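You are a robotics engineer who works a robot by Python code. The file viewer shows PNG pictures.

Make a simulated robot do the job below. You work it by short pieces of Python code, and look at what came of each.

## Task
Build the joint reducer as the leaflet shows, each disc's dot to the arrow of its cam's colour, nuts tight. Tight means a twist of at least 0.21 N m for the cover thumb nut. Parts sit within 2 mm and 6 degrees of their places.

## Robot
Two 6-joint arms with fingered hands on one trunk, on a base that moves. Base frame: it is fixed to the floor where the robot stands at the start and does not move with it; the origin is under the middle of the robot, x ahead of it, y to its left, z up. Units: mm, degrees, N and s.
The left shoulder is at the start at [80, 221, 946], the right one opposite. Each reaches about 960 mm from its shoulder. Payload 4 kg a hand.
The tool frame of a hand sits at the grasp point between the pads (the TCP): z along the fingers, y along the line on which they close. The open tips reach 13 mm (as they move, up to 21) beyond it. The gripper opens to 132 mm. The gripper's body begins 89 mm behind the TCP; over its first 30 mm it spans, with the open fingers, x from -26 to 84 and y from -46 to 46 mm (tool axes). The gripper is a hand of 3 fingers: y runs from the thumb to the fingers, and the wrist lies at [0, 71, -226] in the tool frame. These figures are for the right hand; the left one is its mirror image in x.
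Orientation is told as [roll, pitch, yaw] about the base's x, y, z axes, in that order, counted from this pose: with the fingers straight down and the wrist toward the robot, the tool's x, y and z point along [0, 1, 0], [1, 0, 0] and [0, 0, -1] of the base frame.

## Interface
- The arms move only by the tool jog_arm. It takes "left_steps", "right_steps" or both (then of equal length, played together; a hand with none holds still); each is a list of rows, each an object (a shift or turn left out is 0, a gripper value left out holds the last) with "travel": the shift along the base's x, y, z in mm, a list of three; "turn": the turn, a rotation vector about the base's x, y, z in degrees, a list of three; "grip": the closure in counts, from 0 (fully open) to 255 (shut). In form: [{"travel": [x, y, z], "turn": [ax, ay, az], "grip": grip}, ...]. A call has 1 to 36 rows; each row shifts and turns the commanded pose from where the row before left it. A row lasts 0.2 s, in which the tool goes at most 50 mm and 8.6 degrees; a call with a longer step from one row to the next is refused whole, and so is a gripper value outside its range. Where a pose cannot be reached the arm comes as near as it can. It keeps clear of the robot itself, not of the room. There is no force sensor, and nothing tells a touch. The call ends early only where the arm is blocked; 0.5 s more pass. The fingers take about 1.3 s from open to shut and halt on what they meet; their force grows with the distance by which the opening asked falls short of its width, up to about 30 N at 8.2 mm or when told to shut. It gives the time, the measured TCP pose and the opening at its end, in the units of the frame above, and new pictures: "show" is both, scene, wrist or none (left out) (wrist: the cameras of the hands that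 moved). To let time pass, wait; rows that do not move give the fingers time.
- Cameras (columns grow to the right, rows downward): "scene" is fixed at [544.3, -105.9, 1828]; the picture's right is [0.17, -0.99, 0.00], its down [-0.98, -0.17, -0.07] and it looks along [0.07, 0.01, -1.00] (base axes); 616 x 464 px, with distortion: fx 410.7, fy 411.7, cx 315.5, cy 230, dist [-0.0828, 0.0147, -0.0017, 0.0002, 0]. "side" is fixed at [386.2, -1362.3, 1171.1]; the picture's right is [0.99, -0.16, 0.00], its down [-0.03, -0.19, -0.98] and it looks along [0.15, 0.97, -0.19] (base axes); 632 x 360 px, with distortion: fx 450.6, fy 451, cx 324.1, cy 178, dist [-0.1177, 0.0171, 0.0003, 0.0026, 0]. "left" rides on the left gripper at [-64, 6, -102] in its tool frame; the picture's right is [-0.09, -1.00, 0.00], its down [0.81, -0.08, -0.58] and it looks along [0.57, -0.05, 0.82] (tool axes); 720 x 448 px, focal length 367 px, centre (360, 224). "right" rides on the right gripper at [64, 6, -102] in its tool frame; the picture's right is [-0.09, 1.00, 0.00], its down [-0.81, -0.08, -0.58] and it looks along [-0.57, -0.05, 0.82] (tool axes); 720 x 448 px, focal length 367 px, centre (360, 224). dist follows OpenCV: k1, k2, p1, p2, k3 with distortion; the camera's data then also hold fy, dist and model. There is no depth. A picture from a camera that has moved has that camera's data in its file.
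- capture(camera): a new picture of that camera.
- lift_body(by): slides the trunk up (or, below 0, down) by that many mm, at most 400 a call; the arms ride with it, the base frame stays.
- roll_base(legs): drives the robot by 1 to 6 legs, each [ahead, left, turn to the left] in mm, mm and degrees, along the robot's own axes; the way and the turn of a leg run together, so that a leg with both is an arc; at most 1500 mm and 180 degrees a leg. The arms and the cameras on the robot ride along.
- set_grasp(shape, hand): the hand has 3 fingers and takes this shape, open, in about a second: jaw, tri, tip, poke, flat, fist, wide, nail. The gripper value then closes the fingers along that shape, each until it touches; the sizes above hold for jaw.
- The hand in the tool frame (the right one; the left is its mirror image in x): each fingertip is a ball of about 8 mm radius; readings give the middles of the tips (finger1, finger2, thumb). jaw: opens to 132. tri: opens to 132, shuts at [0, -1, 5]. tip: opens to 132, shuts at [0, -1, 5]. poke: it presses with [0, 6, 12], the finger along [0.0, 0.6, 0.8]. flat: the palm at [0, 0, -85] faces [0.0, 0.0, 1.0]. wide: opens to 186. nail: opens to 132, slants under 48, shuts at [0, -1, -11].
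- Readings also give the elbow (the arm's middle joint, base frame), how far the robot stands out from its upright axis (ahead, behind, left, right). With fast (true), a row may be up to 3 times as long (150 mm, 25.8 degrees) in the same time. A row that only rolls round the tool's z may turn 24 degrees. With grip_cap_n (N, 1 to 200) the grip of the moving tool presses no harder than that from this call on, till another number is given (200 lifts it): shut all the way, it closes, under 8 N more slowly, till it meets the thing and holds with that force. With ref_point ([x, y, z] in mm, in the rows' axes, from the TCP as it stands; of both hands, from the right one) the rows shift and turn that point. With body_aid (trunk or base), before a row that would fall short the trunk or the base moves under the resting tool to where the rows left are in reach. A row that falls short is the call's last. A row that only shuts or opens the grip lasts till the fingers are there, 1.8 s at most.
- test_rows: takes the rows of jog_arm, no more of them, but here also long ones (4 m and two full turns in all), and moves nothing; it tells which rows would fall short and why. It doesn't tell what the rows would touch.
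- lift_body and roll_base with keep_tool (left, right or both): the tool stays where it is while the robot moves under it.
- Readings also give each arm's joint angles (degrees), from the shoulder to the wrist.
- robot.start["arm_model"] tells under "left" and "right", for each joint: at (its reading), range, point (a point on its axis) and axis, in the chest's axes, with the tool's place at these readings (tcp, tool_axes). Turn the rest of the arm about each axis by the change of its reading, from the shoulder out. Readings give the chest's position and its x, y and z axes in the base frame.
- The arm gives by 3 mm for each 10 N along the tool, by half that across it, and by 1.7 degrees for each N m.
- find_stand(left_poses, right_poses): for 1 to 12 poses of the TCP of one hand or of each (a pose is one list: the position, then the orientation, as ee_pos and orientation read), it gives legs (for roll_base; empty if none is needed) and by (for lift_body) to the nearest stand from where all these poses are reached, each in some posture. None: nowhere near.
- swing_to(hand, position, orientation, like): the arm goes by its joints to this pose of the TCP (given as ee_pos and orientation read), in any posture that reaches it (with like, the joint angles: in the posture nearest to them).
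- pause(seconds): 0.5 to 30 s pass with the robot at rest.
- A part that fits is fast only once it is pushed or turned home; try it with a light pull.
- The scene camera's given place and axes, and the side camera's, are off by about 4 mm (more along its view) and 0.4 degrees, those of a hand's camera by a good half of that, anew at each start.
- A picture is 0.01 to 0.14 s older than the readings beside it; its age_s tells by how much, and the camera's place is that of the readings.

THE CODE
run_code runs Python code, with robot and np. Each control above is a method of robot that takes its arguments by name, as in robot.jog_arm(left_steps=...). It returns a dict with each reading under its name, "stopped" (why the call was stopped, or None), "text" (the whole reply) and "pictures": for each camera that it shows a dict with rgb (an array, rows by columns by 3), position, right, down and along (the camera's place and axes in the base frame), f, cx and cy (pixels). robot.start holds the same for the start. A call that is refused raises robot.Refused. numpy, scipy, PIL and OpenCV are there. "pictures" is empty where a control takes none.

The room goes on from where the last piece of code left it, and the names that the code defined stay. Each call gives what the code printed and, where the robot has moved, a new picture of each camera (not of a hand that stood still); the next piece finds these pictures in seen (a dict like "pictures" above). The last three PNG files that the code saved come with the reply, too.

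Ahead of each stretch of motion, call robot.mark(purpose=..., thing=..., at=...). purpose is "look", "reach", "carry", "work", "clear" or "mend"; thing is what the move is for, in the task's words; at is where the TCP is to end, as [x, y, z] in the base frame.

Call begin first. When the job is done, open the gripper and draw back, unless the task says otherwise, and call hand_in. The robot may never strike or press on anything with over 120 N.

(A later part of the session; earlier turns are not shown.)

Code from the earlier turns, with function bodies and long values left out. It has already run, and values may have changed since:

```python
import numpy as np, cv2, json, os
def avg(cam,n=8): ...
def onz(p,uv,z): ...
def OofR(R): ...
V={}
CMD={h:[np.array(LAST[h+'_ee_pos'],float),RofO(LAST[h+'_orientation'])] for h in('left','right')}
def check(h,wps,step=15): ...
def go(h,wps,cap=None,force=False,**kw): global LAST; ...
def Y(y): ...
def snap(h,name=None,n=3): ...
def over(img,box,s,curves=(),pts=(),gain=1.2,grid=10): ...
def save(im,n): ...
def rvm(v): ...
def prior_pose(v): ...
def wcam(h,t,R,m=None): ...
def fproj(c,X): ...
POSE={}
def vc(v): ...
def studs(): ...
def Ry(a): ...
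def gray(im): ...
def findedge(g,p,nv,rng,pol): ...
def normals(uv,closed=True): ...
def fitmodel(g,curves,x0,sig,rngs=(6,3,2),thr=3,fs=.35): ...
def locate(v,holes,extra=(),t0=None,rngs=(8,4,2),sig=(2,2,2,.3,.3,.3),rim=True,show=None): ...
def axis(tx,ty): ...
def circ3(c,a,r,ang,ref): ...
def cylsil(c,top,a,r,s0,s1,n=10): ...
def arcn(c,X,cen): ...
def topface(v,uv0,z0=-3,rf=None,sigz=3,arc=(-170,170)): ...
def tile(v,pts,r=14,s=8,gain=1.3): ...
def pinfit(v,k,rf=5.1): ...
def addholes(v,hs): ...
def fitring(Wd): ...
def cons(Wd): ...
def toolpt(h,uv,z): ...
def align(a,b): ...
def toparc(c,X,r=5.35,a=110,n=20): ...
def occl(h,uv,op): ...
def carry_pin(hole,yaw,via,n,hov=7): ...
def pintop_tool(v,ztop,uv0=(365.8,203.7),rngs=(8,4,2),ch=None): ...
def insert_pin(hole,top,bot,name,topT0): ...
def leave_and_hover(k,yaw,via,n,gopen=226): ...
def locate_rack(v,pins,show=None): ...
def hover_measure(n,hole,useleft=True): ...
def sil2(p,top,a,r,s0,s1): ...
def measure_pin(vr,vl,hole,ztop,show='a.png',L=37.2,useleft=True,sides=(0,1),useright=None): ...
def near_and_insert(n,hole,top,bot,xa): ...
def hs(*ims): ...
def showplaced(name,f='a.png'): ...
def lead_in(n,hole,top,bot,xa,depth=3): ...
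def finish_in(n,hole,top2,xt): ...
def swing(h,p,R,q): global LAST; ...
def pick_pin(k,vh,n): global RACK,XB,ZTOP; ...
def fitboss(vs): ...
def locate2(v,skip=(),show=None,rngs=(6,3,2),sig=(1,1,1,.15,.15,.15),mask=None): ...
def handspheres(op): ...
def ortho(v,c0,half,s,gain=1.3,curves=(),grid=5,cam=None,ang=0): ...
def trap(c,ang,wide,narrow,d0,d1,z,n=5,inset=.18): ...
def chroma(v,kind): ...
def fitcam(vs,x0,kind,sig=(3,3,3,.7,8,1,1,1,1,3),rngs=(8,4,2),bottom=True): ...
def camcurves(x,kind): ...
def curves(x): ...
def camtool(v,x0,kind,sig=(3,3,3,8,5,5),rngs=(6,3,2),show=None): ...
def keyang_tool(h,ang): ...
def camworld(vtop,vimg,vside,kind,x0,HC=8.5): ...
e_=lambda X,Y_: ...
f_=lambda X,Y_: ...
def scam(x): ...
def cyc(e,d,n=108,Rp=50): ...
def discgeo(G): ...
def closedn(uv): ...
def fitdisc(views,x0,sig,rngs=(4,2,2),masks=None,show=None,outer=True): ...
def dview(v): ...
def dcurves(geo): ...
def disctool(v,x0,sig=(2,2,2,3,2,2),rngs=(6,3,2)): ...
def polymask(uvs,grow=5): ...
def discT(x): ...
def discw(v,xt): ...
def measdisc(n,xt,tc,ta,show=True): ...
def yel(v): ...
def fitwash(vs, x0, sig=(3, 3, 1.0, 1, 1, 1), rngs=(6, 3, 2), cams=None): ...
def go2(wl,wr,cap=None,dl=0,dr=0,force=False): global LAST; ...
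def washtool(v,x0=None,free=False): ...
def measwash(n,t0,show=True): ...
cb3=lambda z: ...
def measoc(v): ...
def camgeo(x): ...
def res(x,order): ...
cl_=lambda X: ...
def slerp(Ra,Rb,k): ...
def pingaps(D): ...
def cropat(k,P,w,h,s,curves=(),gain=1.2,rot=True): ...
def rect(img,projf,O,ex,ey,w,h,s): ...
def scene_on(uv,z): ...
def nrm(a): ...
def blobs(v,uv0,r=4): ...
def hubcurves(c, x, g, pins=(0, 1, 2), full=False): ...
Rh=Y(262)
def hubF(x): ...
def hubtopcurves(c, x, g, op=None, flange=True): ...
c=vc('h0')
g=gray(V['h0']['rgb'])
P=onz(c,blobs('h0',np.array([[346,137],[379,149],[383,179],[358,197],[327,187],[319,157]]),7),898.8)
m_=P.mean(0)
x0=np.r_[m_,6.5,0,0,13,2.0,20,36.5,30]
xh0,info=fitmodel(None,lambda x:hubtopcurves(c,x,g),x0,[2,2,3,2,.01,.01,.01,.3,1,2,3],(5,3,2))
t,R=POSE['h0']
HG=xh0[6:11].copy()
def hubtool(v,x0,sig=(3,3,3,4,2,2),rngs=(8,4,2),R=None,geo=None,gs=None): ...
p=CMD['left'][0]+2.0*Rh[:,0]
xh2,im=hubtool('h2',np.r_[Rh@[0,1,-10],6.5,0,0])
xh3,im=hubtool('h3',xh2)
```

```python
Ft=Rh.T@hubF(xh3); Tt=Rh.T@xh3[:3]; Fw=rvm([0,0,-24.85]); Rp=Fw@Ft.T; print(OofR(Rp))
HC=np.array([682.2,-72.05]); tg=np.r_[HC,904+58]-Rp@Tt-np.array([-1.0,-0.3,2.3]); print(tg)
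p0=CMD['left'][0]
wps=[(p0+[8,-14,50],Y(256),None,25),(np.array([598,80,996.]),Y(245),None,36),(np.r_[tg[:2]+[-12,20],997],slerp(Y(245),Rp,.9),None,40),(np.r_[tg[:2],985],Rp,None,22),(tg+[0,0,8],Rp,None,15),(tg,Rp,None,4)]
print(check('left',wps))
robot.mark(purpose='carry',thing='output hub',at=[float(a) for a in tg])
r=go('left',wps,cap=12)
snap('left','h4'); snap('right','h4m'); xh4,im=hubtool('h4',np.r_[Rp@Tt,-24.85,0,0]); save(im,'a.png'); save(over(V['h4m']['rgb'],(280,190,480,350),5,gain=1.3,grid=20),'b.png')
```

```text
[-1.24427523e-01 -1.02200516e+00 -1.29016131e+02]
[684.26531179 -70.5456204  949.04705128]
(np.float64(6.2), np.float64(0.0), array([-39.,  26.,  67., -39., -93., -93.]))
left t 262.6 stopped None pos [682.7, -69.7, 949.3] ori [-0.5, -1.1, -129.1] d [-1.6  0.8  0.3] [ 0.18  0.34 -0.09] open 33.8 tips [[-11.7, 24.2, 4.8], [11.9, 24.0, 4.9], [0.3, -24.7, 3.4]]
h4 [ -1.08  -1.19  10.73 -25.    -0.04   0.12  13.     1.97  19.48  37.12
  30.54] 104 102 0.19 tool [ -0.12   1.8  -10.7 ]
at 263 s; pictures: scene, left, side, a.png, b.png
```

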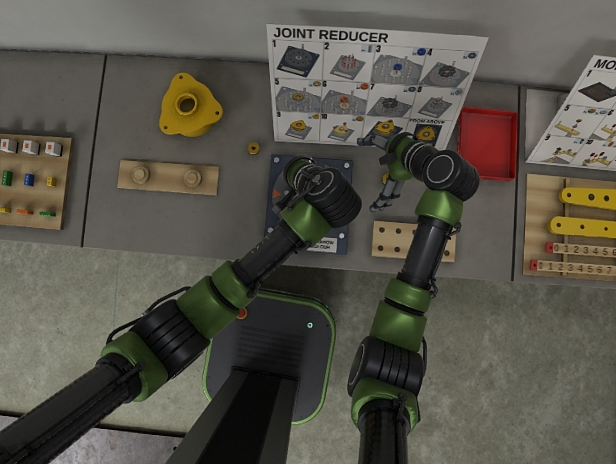

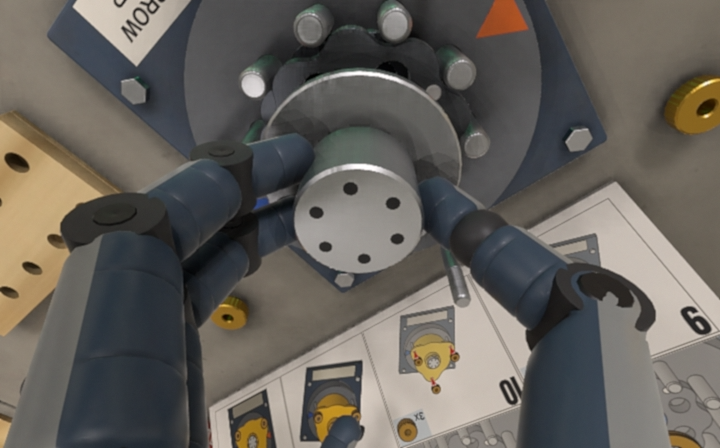

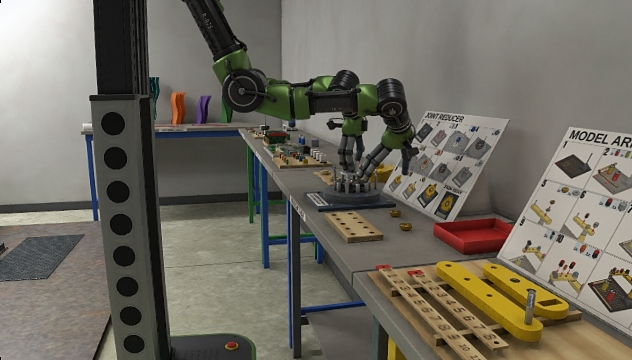

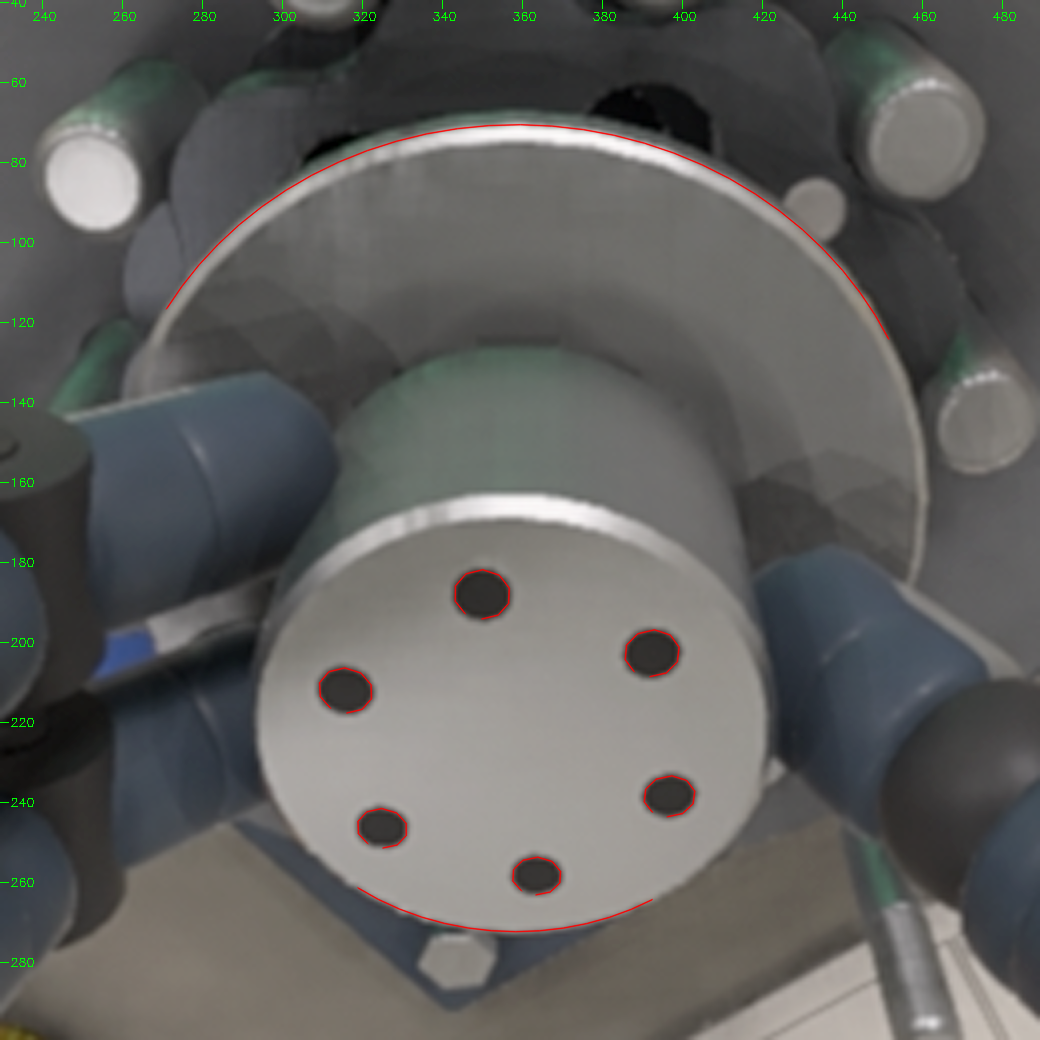

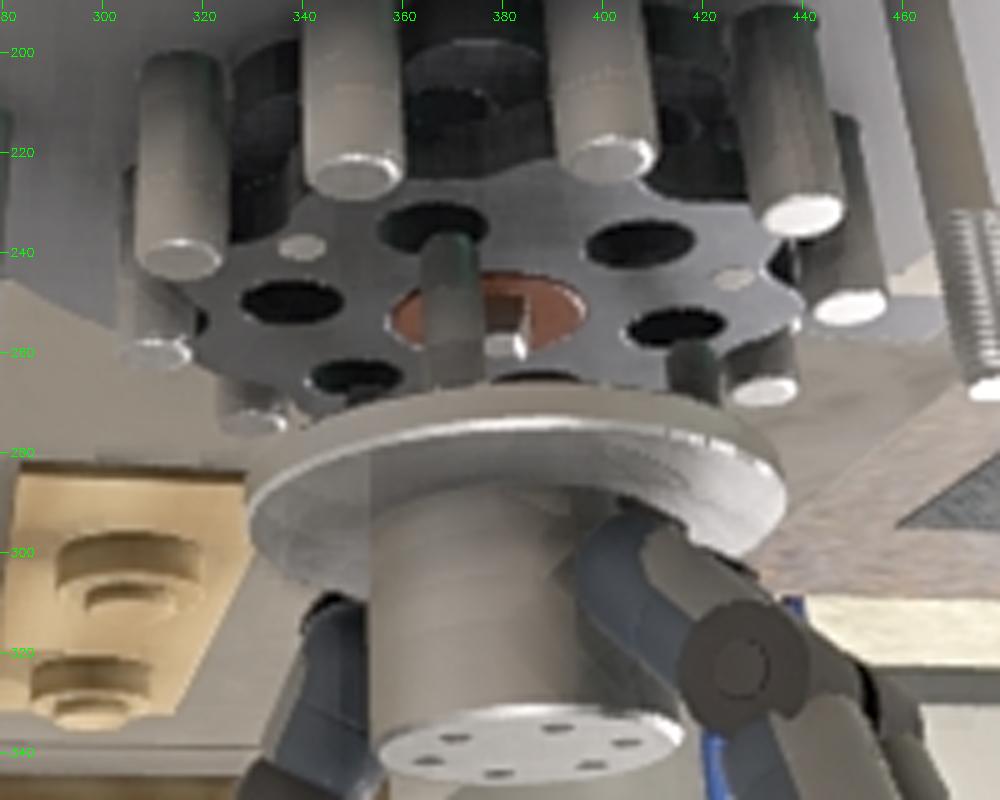

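```python
HUBM=polymask([np.array([[258,140],[290,85],[360,64],[430,85],[465,150],[460,200],[400,275],[310,275]])],2)
def hubside(c,x,g):
    F=hubF(x); n=F[:,2]; T=x[:3]; rh,rho,Rb,Rf,Hb=x[6:11]; Tf,Ht,rp,dph=x[11:15]; d=T-c['position']; out=[]
    for a in np.radians(60*np.arange(6)):
        P=T+F@[rh*np.cos(a),rh*np.sin(a),0]; X=circ3(P,n,rho,np.arange(0,360,45),d); uv=fproj(c,X); out.append((uv,1,closedn(uv),g))
    uv,k=cylsil(c,T,-n,Rb,4,20,8)[0 if fproj(c,(T+np.cross(n,-d)*.01)[None])[0,0]<fproj(c,T[None])[0,0] else 1]; out.append((uv,0,k,g))
    B=T-n*(Hb+Tf-.5); uv,k=arcn(c,circ3(B,n,Rf,np.linspace(-55,55,24),-d),B); out.append((uv,-1,k,g))
    B=T-n*(Hb+.7)
    for s in(1,-1): uv,k=arcn(c,circ3(B,n,Rf,s*np.linspace(70,100,7),d),B); out.append((uv,0,k,g))
    for a,s0,s1 in((-30,2,16),(-150,2,8)):
        P=T-n*Ht+F@[29*np.cos(np.radians(a+dph)),29*np.sin(np.radians(a+dph)),0]
        for uv,k in cylsil(c,P,n,rp,s0,s1,7): out.append((uv,0,k,g))
        uv,k=arcn(c,circ3(P,n,rp-.7,np.linspace(-50,50,5),-d),P); out.append((uv,0,k,g))
    return out
def meashub(n,x0,HS,gs=(.001,)*4,show=True):
    v=n; locate2(v,mask=HUBM,sig=(1.5,1.5,1.5,.2,.2,.2)); locate2(n+'m',mask=polymask([np.array([[325,262],[440,262],[440,350],[325,350]])],0))
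    t,R=POSE[v]; R0=V[v]['cmd'][1]; xt,_=hubtool(v,x0)
    Fw_=R@R0.T@hubF(xt); Tw=t+R@R0.T@xt[:3]; nn=Fw_[:,2]; ang=np.degrees(np.arctan2(Fw_[1,0],Fw_[0,0]))
    xl=np.r_[Tw,ang,-np.degrees(nn[1]),np.degrees(nn[0])]; E=Tw-nn*HS[1]
    print('left only: ends',E.round(2),'err',(E[:2]-HC).round(2),'angle',round(ang+24.85,2),'tilt',xl[4:].round(2))
    cL,cR=vc(v),vc(n+'m'); gL,gR=gray(V[v]['rgb']),gray(V[n+'m']['rgb'])
    x,info=fitmodel(None,lambda x:hubtopcurves(cL,x,gL)+hubside(cR,x,gR),np.r_[xl,HG,HS],[1,1,1,1,.7,.7]+[.001]*5+list(gs),(3,2,2))
    nn=hubF(x)[:,2]; E=x[:3]-nn*x[12]; print('both: ends',E.round(2),'err',(E[:2]-HC).round(2),'angle',round(x[3]+24.85,2),'tilt',x[4:6].round(2),'geo',x[11:].round(2),info['n'],info['inl'])
    if show: save(over(V[n+'m']['rgb'],(300,200,460,350),7,[q[0] for q in hubside(cR,x,gR)],gain=1.3,grid=20),'b.png')
    return xt,x
xt_,xw_=meashub('h4',xh4,[6,58,3.9,0],gs=(1,2,.5,2))
```

```text
h4 dpose [ 0.63 -0.62  0.76  0.05 -0.    0.54] {'n': 116, 'inl': 83} 0.21 vs cmd [-1.56  0.78  1.11]
h4m dpose [-0.87  0.3  -0.85  0.06 -0.08  0.01] {'n': 207, 'inl': 157} 0.23 vs cmd [ 0.05 -0.92 -1.03]
h4 [ -1.08  -1.19  10.73 -25.    -0.04   0.12  13.     1.97  19.48  37.12
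  30.54] 104 102 0.19 tool [ -0.12   1.8  -10.7 ]
left only: ends [681.24 -70.82 902.89] err [-0.96  1.23] angle 0.35 tilt [0.19 0.45]
both: ends [681.18 -70.83 901.67] err [-1.02  1.22] angle 0.3 tilt [0.18 0.53] geo [ 5.13 59.19  3.87 -0.69] 226 200
at 263 s; pictures: b.png
```

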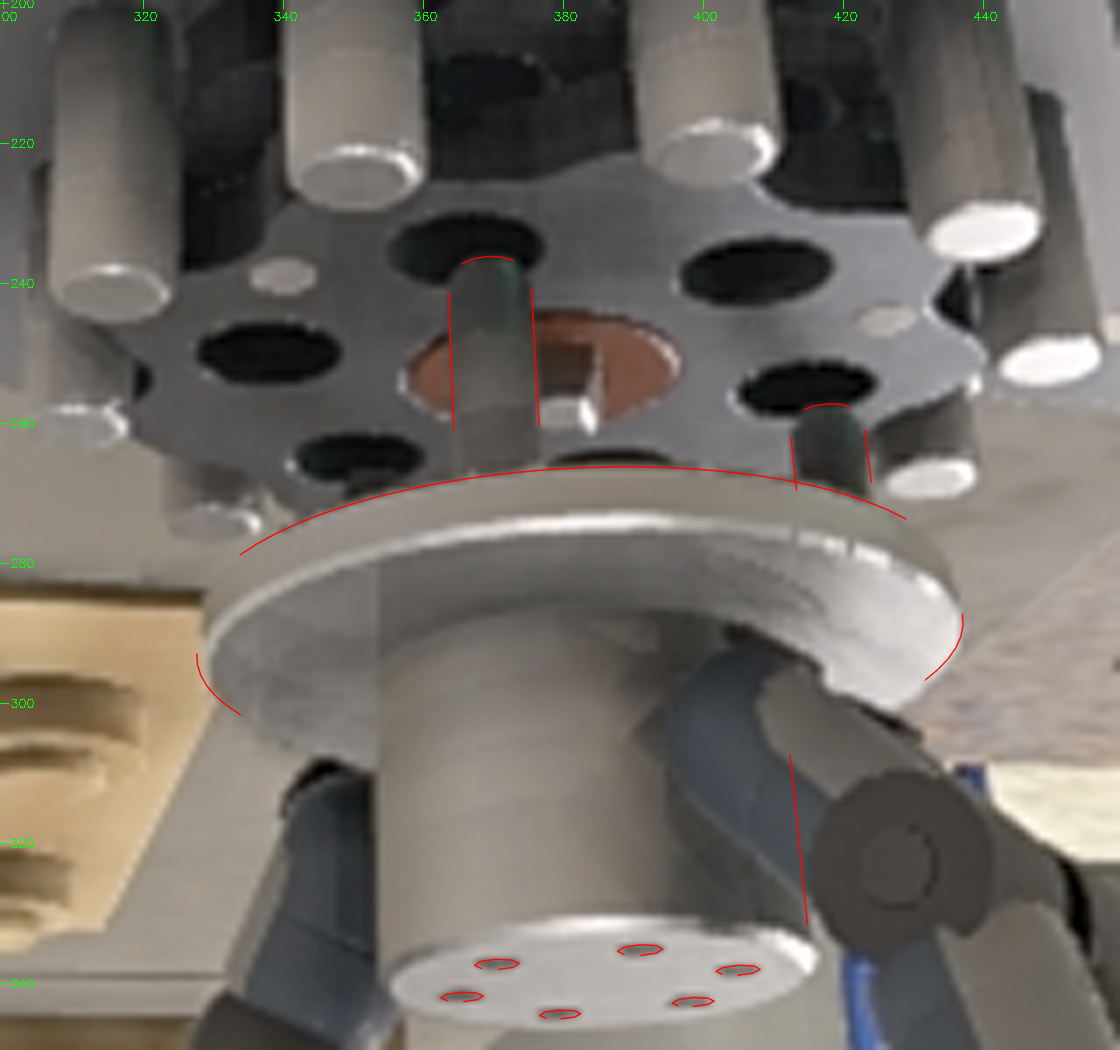

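```python
HS=xw_[11:15].copy(); Rp2=rvm([-0.15,-0.4,0])@Rp
p=CMD['left'][0]+[0.7,-1.0,0]
robot.mark(purpose='carry',thing='output hub',at=[float(a) for a in p-[0,0,27]])
r=go('left',[(p-[0,0,1.5],Rp2,None,2),(p-[0,0,14],Rp2,None,3.5)],cap=12)
snap('left','h5'); snap('right','h5m')
def hubside(c,x,g,_old=hubside):
    o=_old(c,x,g); return o if x[2]-x[12]>900 else o[:6]+o[7:10]
HUBM2=None
xt_,xw_=meashub('h5',xt_,HS)
```

```text
left t 264.1 stopped None pos [683.0, -70.0, 934.8] ori [0.1, -1.0, -129.1] d [-2.   1.5 -0.2] [ 0.03  0.21 -0.08] open 33.8 tips [[-11.7, 24.2, 4.8], [11.9, 24.0, 4.9], [0.3, -24.7, 3.4]]
h5 dpose [-0.09  0.34  1.61  0.01  0.02  0.49] {'n': 120, 'inl': 91} 0.25 vs cmd [-2.07  1.28  1.63]
h5m dpose [-0.69  0.23 -0.81  0.07 -0.06  0.03] {'n': 208, 'inl': 152} 0.22 vs cmd [ 0.13 -0.89 -0.99]
h5 [ -1.18  -1.15  10.76 -25.01  -0.2   -0.27  13.     1.97  19.48  37.12
  30.54] 104 103 0.2 tool [ -0.14   1.8  -10.74]
left only: ends [681.82 -71.59 888.25] err [-0.38  0.46] angle 0.28 tilt [-0.15 -0.05]
both: ends [681.68 -71.54 887.97] err [-0.52  0.51] angle 0.25 tilt [0.01 0.27] geo [ 5.13 59.19  3.87 -0.69] 189 177
at 264 s; pictures: scene, left, side, b.png
```

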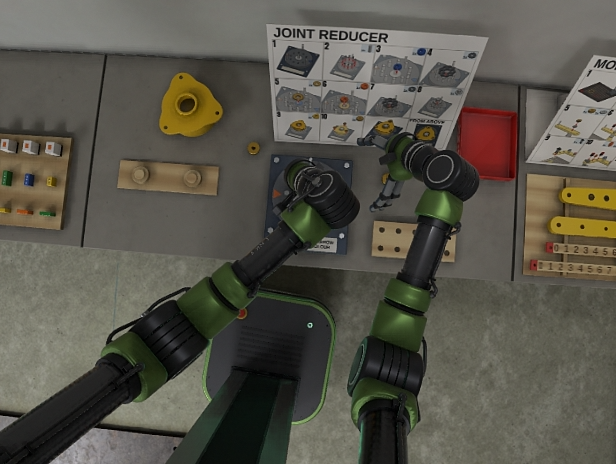

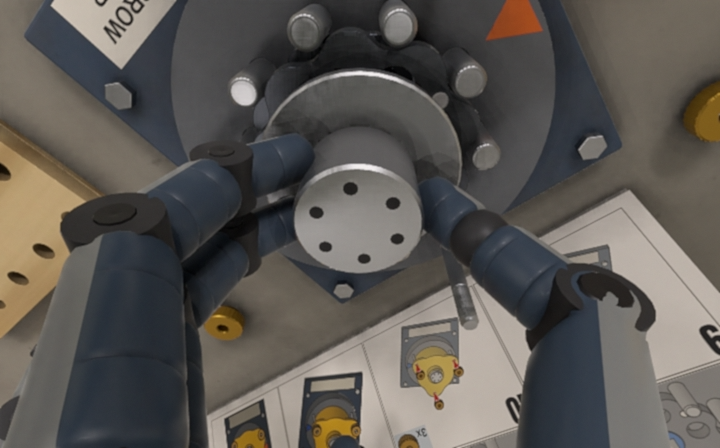

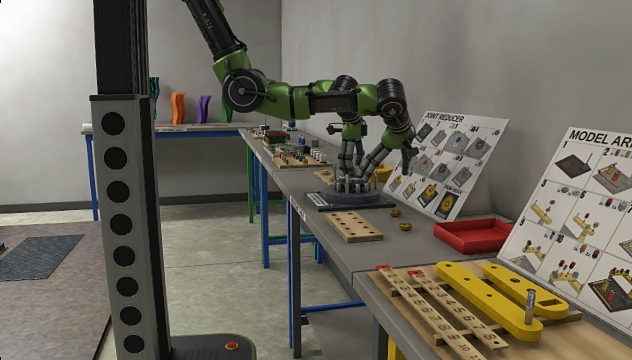

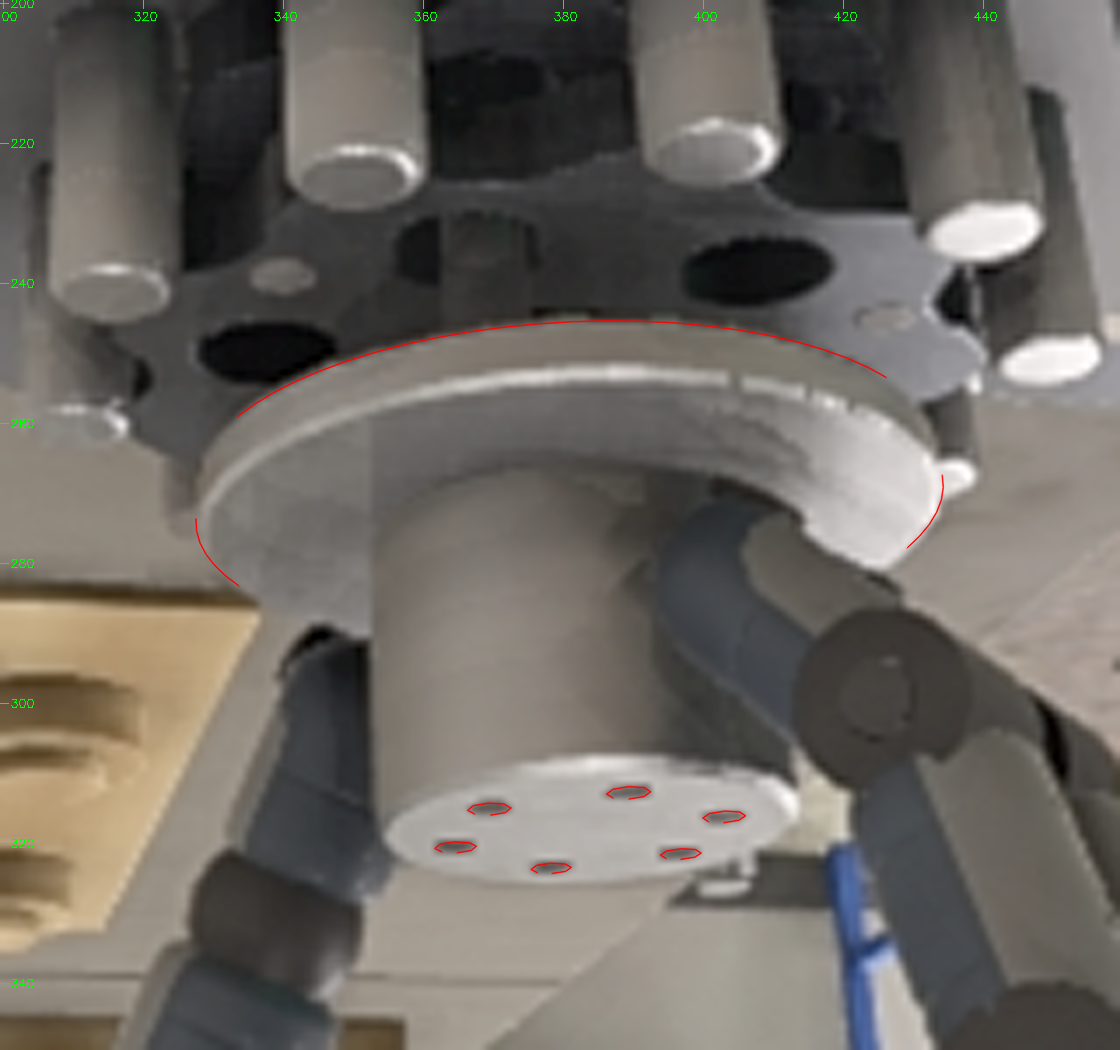

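```python
p=CMD['left'][0]+[0.3,-0.3,-9]
r=go('left',[(p,Rp2,None,2)],cap=12)
snap('left','h6'); snap('right','h6m')
xt_,xw_=meashub('h6',xt_,HS)
```

```text
left t 265.6 stopped None pos [682.2, -70.8, 926.8] ori [0.1, -1.0, -129.1] d [-3.1  1.   0.8] [ 0.03  0.21 -0.08] open 33.7 tips [[-11.7, 24.2, 4.8], [11.9, 24.0, 4.9], [0.0, -24.9, 3.8]]
h6 dpose [ 0.9  -0.35  0.59  0.06  0.08  0.46] {'n': 140, 'inl': 101} 0.21 vs cmd [-1.73  0.76  1.25]
h6m dpose [-0.69  0.31 -0.82  0.04 -0.06  0.02] {'n': 207, 'inl': 155} 0.25 vs cmd [ 0.13 -0.86 -1.  ]
h6 [ -1.03  -1.03  10.65 -25.06  -0.27  -0.12  13.     1.97  19.48  37.12
  30.54] 104 104 0.19 tool [ -0.1    1.61 -10.63]
left only: ends [682.39 -72.29 878.76] err [ 0.19 -0.24] angle 0.19 tilt [-0.13  0.17]
both: ends [682.35 -72.3  878.7 ] err [ 0.15 -0.25] angle 0.16 tilt [-0.13  0.25] geo [ 5.13 59.19  3.87 -0.69] 189 188
at 266 s; pictures: scene, left, side, b.png
```

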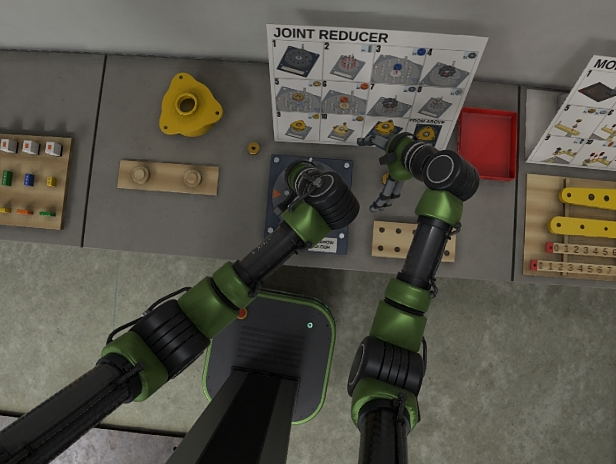

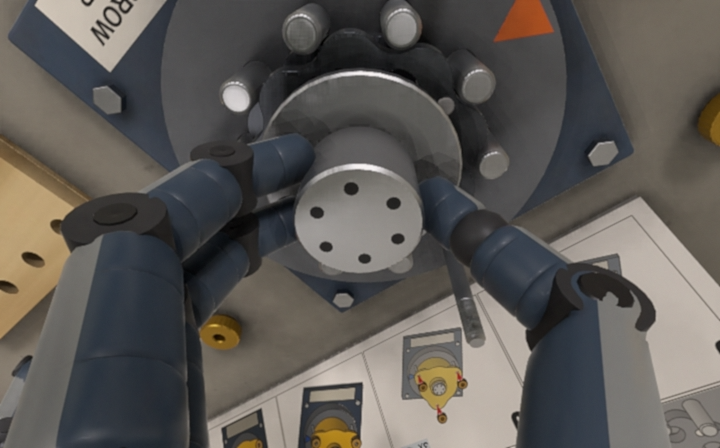

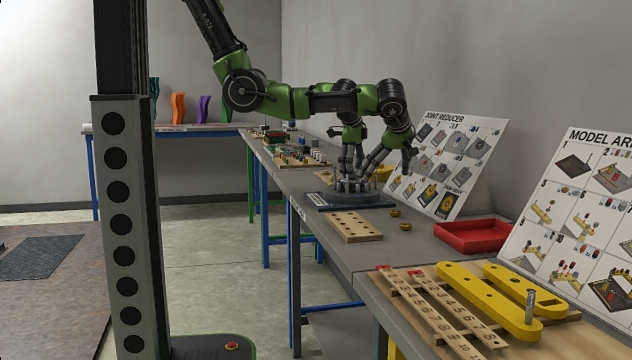

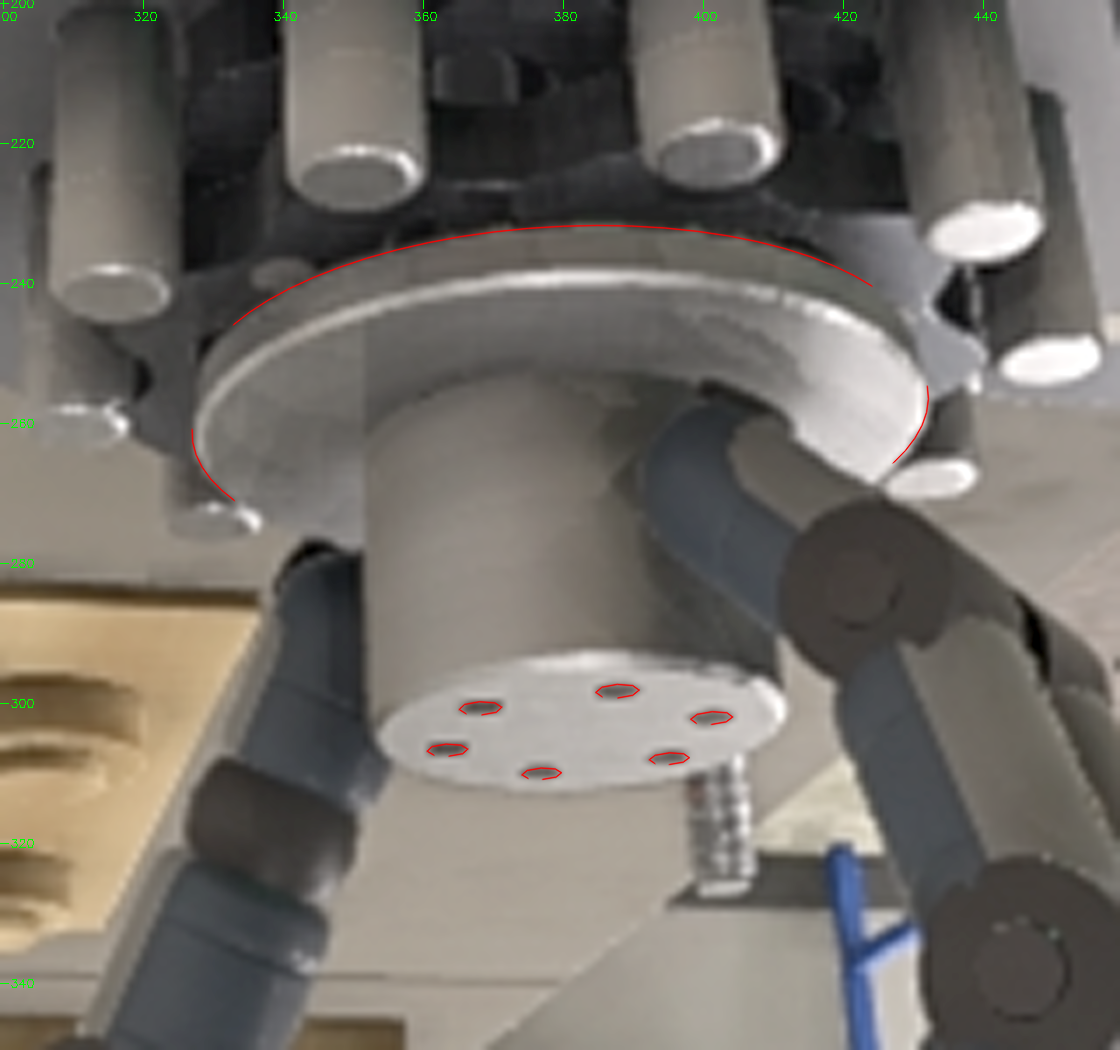

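```python
p=CMD['left'][0]+[0,0,-5]
r=go('left',[(p,Rp2,None,2)],cap=12)
snap('left','h7'); snap('right','h7m')
xt_,xw_=meashub('h7',xt_,HS); print('flange bottom',xw_[2]-HG[4]-HS[0])
```

```text
left t 266.6 stopped None pos [682.4, -70.1, 924.9] ori [0.2, -0.9, -129.1] d [-2.9  1.7  3.9] [ 0.04  0.07 -0.08] open 33.8 tips [[-11.7, 24.2, 4.8], [11.9, 24.0, 4.9], [0.0, -24.9, 3.8]]
h7 dpose [ 1.45 -0.99  0.49  0.06 -0.03  0.41] {'n': 140, 'inl': 110} 0.24 vs cmd [-1.74  0.5   4.76]
h7m dpose [ 0.4   0.2  -0.68  0.03 -0.13 -0.03] {'n': 205, 'inl': 156} 0.26 vs cmd [-0.44 -0.82 -0.8 ]
h7 [ -1.09  -1.01  11.44 -25.04  -0.1   -0.17  13.     1.97  19.48  37.12
  30.54] 104 104 0.17 tool [ -0.16   1.65 -11.41]
left only: ends [682.53 -72.38 878.05] err [ 0.33 -0.33] angle 0.2 tilt [-0.   -0.08]
both: ends [682.48 -72.39 878.02] err [ 0.28 -0.34] angle 0.17 tilt [-0.  0.] geo [ 5.13 59.19  3.87 -0.69] 189 184
flange bottom 901.5459806535077
at 267 s; pictures: scene, side, b.png
```

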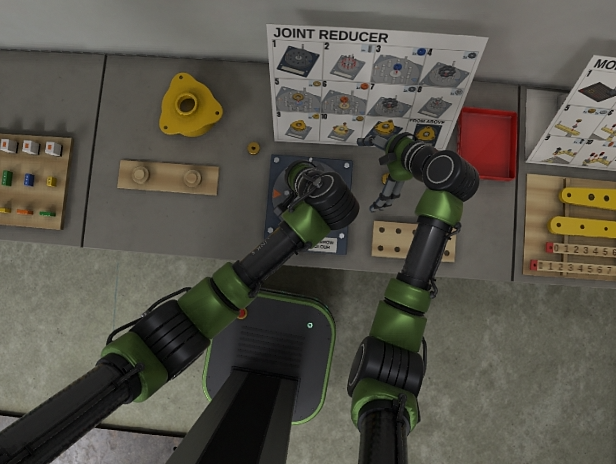

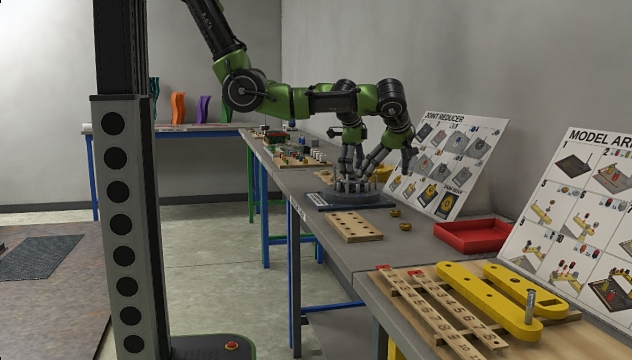

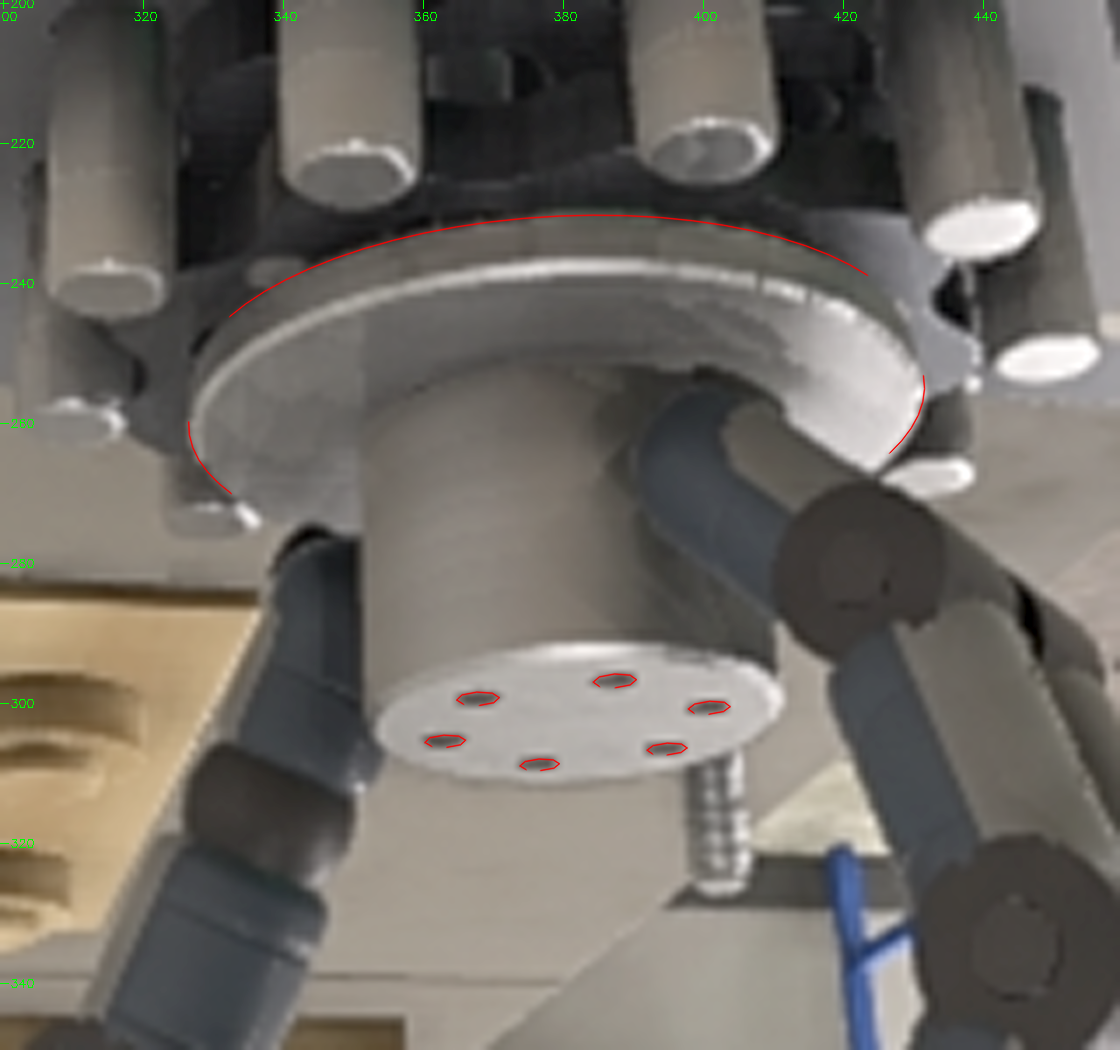

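```python
p=CMD['left'][0]
robot.mark(purpose='clear',thing='output hub',at=[float(a) for a in p+[0,0,3]])
r=go('left',[(p+[0,0,3],Rp2,150,3),(p+[0,0,3],Rp2,150)])
snap('left','h8'); snap('right','h8m')
xt_,xw_=meashub('h8',xt_,HS); print('flange bottom',xw_[2]-HG[4]-HS[0]); HUBW=xw_.copy()
cl=vc('h8m')
save(over(V['h8m']['rgb'],(310,195,450,275),10,gain=3,grid=20),'a.png')
```

```text
left t 267.6 stopped None pos [682.4, -70.1, 923.9] ori [0.1, -1.0, -129.1] d [-2.9  1.7 -0.1] [ 0.03  0.21 -0.08] open 51.9 tips [[-12.5, 32.9, 4.2], [12.2, 34.0, 5.1], [0.3, -35.6, 4.3]]
h8 dpose [ 1.07 -0.91  0.27  0.08  0.    0.44] {'n': 149, 'inl': 109} 0.22 vs cmd [-1.98  1.21  0.77]
h8m dpose [ 0.64  0.27 -0.78  0.05 -0.07  0.01] {'n': 205, 'inl': 152} 0.24 vs cmd [ 0.09 -0.8  -1.  ]
h8 [ -1.18  -1.72  12.41 -25.05  -0.13  -0.4   13.     1.97  19.48  37.12
  30.54] 104 104 0.19 tool [  0.23   2.27 -12.38]
left only: ends [682.39 -72.4  878.03] err [ 0.19 -0.35] angle 0.17 tilt [-0.01 -0.23]
both: ends [682.41 -72.34 877.96] err [ 0.21 -0.29] angle 0.18 tilt [ 0.06 -0.19] geo [ 5.13 59.19  3.87 -0.69] 188 182
flange bottom 901.4842294818242
at 268 s; pictures: scene, left, side, b.png, a.png
```

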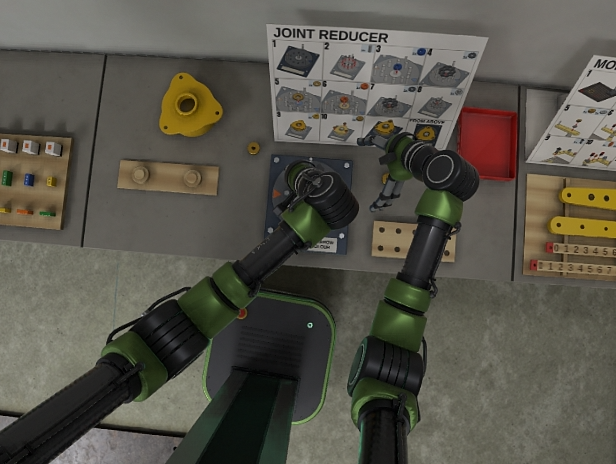

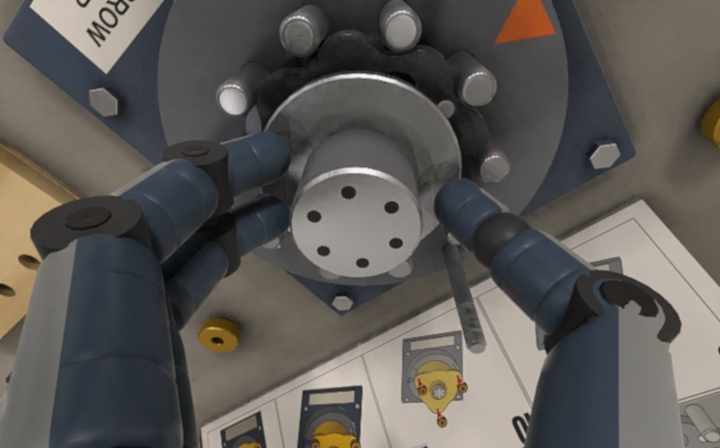

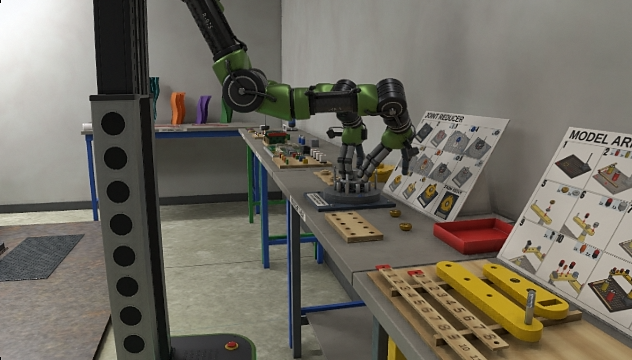

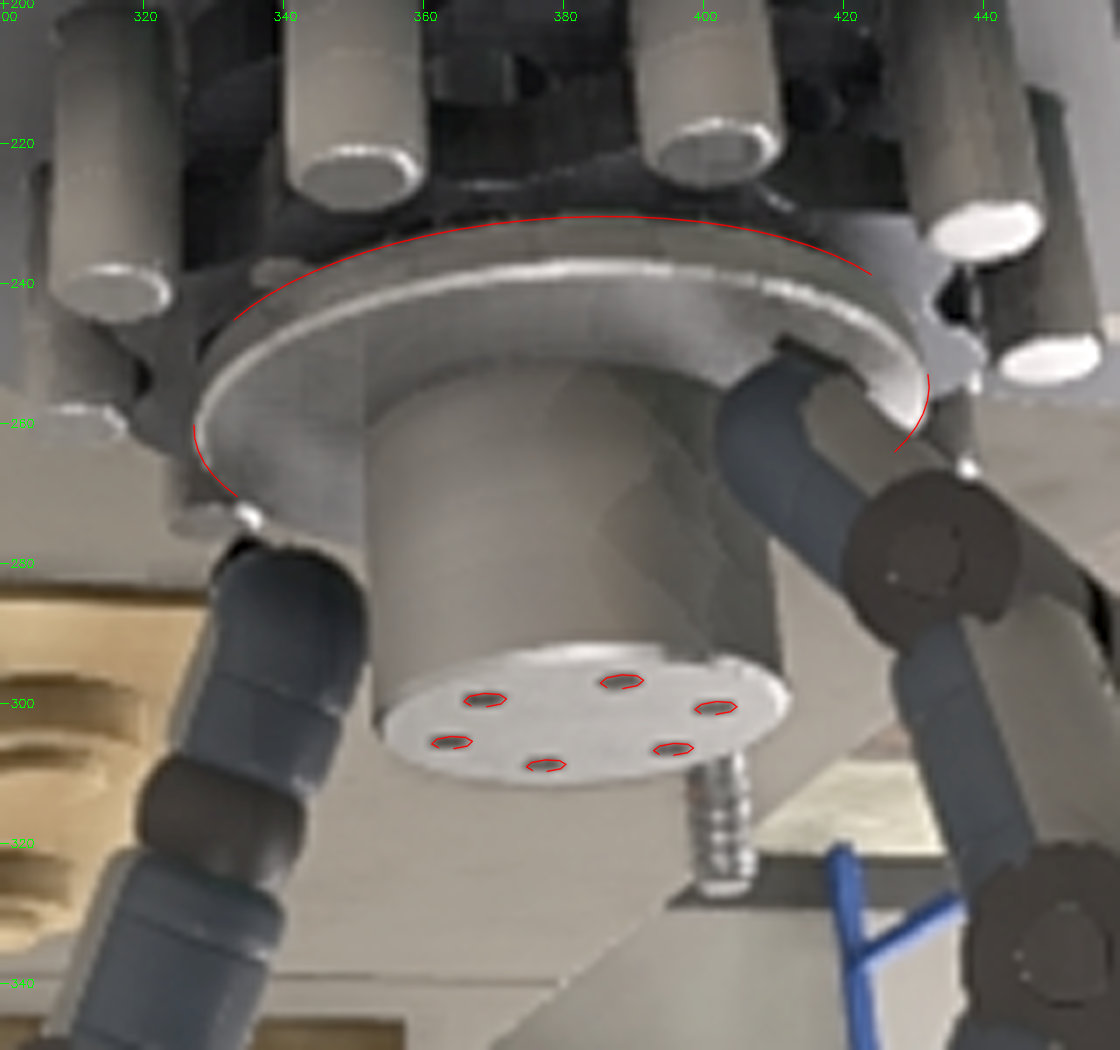

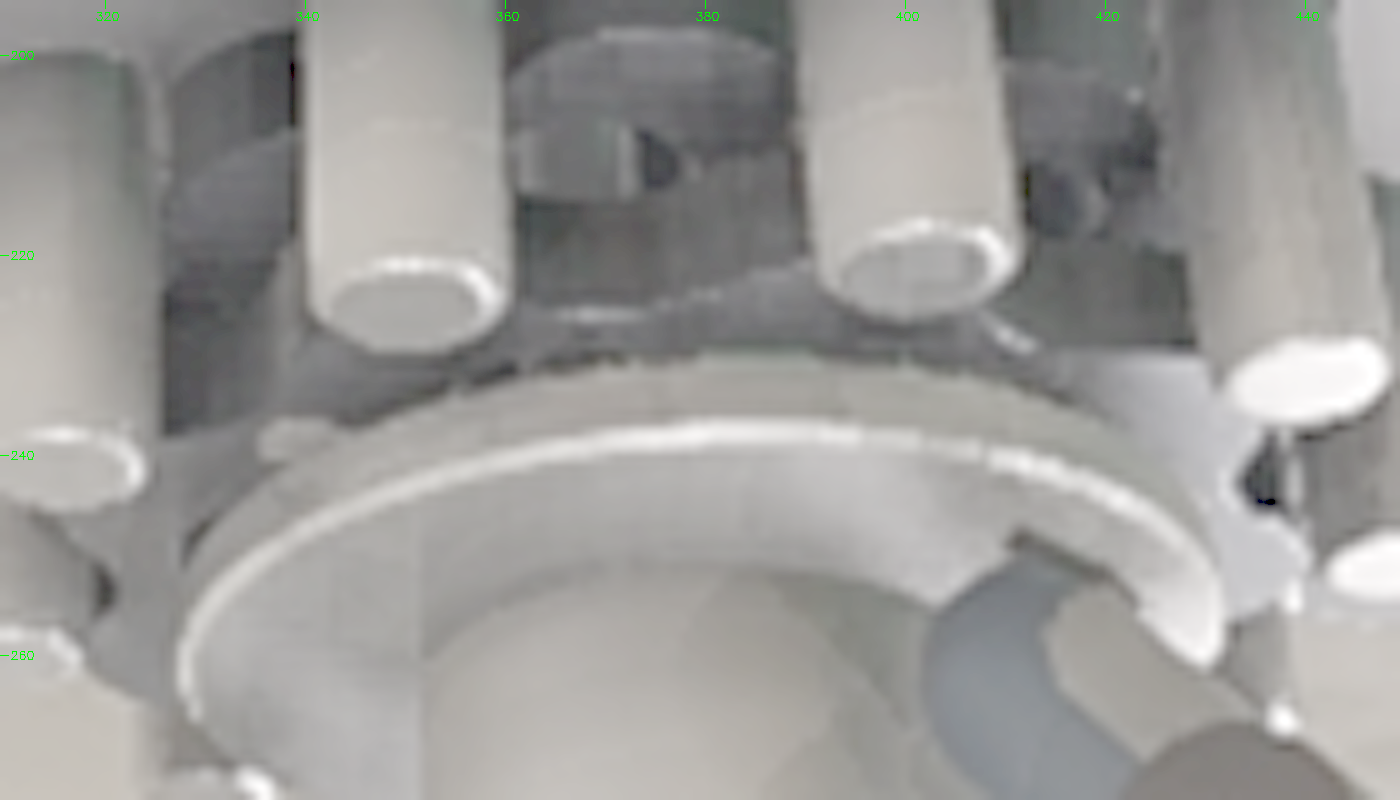

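```python
CV0=np.array([846.8,248.8,875.]); L=[]
for k in V:
    try: c=wcam(V[k]['hand'],*(POSE[k] if k in POSE else prior_pose(V[k])))
    except Exception as e: continue
    d=CV0-c['position']
    if d@c['along']<0: continue
    uv=fproj(c,CV0[None])[0]
    if 0<uv[0]<720 and 0<uv[1]<448:
        L.append((round(np.linalg.norm(d)),k,uv.round().tolist(),round(np.degrees(np.arctan2(-d[1],-d[0]))),round(np.degrees(np.arcsin(-d[2]/np.linalg.norm(d)))),bool(occl(V[k]['hand'],uv[None],V[k]['rd'][V[k]['hand']+'_opening'])[0])))
for l in sorted(L):
    if l[0]<400 or not l[5]: print(l)
print([k for k in V if k.startswith('l') or k.startswith('b')])
```

```text
(238, 'e1', [610.0, 421.0], 180, 23, True)
(244, 'e2', [595.0, 392.0], 180, 26, True)
(253, 'e0', [574.0, 356.0], 180, 30, True)
(300, 'd0', [344.0, 415.0], 153, 28, False)
(389, 'p7c', [716.0, 393.0], -130, 22, True)
(466, 'l2', [275.0, 57.0], -167, 26, False)
(558, 'l0', [84.0, 35.0], -171, 4, False)
(564, 'e3m', [178.0, 323.0], -97, 14, False)
(564, 'e4m', [178.0, 323.0], -98, 14, False)
(564, 'e5m', [177.0, 323.0], -97, 14, False)
(564, 'h0m', [177.0, 323.0], -97, 14, False)
(564, 'h3m', [178.0, 322.0], -97, 14, False)
(564, 'h5m', [177.0, 323.0], -98, 14, False)
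(564, 'h6m', [177.0, 323.0], -98, 14, False)
(564, 'h8m', [177.0, 323.0], -98, 14, False)
(564, 'rm0', [177.0, 321.0], -98, 14, False)
(565, 'd1m', [177.0, 321.0], -98, 14, False)
(565, 'd2m', [177.0, 322.0], -98, 14, False)
(565, 'd4m', [178.0, 322.0], -98, 14, False)
(565, 'e6m', [178.0, 322.0], -97, 14, False)
(565, 'e8m', [178.0, 322.0], -97, 14, False)
(565, 'h4m', [177.0, 323.0], -98, 14, False)
(565, 'h7m', [177.0, 323.0], -98, 14, False)
(565, 'rm1', [177.0, 321.0], -98, 14, False)
(565, 'rm4', [177.0, 321.0], -98, 14, False)
(565, 'rm5', [177.0, 321.0], -98, 14, False)
(566, 'd3m', [177.0, 321.0], -98, 14, False)
(566, 'rm2', [177.0, 321.0], -98, 14, False)
(566, 'rm3', [177.0, 321.0], -98, 14, False)
(592, 'l1', [227.0, 35.0], -170, 20, False)
['l0', 'l1', 'l2', 'l3', 'l4', 'l5', 'l6', 'l7', 'l8', 'l9', 'l10', 'lm0', 'bc0', 'bc1', 'bc2', 'bc3', 'bc4', 'bc5', 'bc6']
at 268 s; pictures: none, as the robot has not moved
```

```python
save(hs(over(V['d0']['rgb'],(220,310,480,448),3,gain=1.2,grid=20),over(V['e0']['rgb'],(420,210,720,448),3,gain=1.2,grid=20)),'a.png')
save(hs(over(V['l2']['rgb'],(195,0,355,130),5,gain=1.2,grid=20),over(V['h8m']['rgb'],(130,265,250,365),7,gain=1.2,grid=20)),'b.png')
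sc=avg('scene',4); sc=sc['rgb'] if isinstance(sc,dict) else sc
save(hs(over(sc,(145,60,235,150),8,gain=1.1,grid=20),over(V['l0']['rgb'],(10,0,160,100),5,gain=1.2,grid=20)),'c.png')
```

```text
at 268 s; pictures: a.png, b.png, c.png
```

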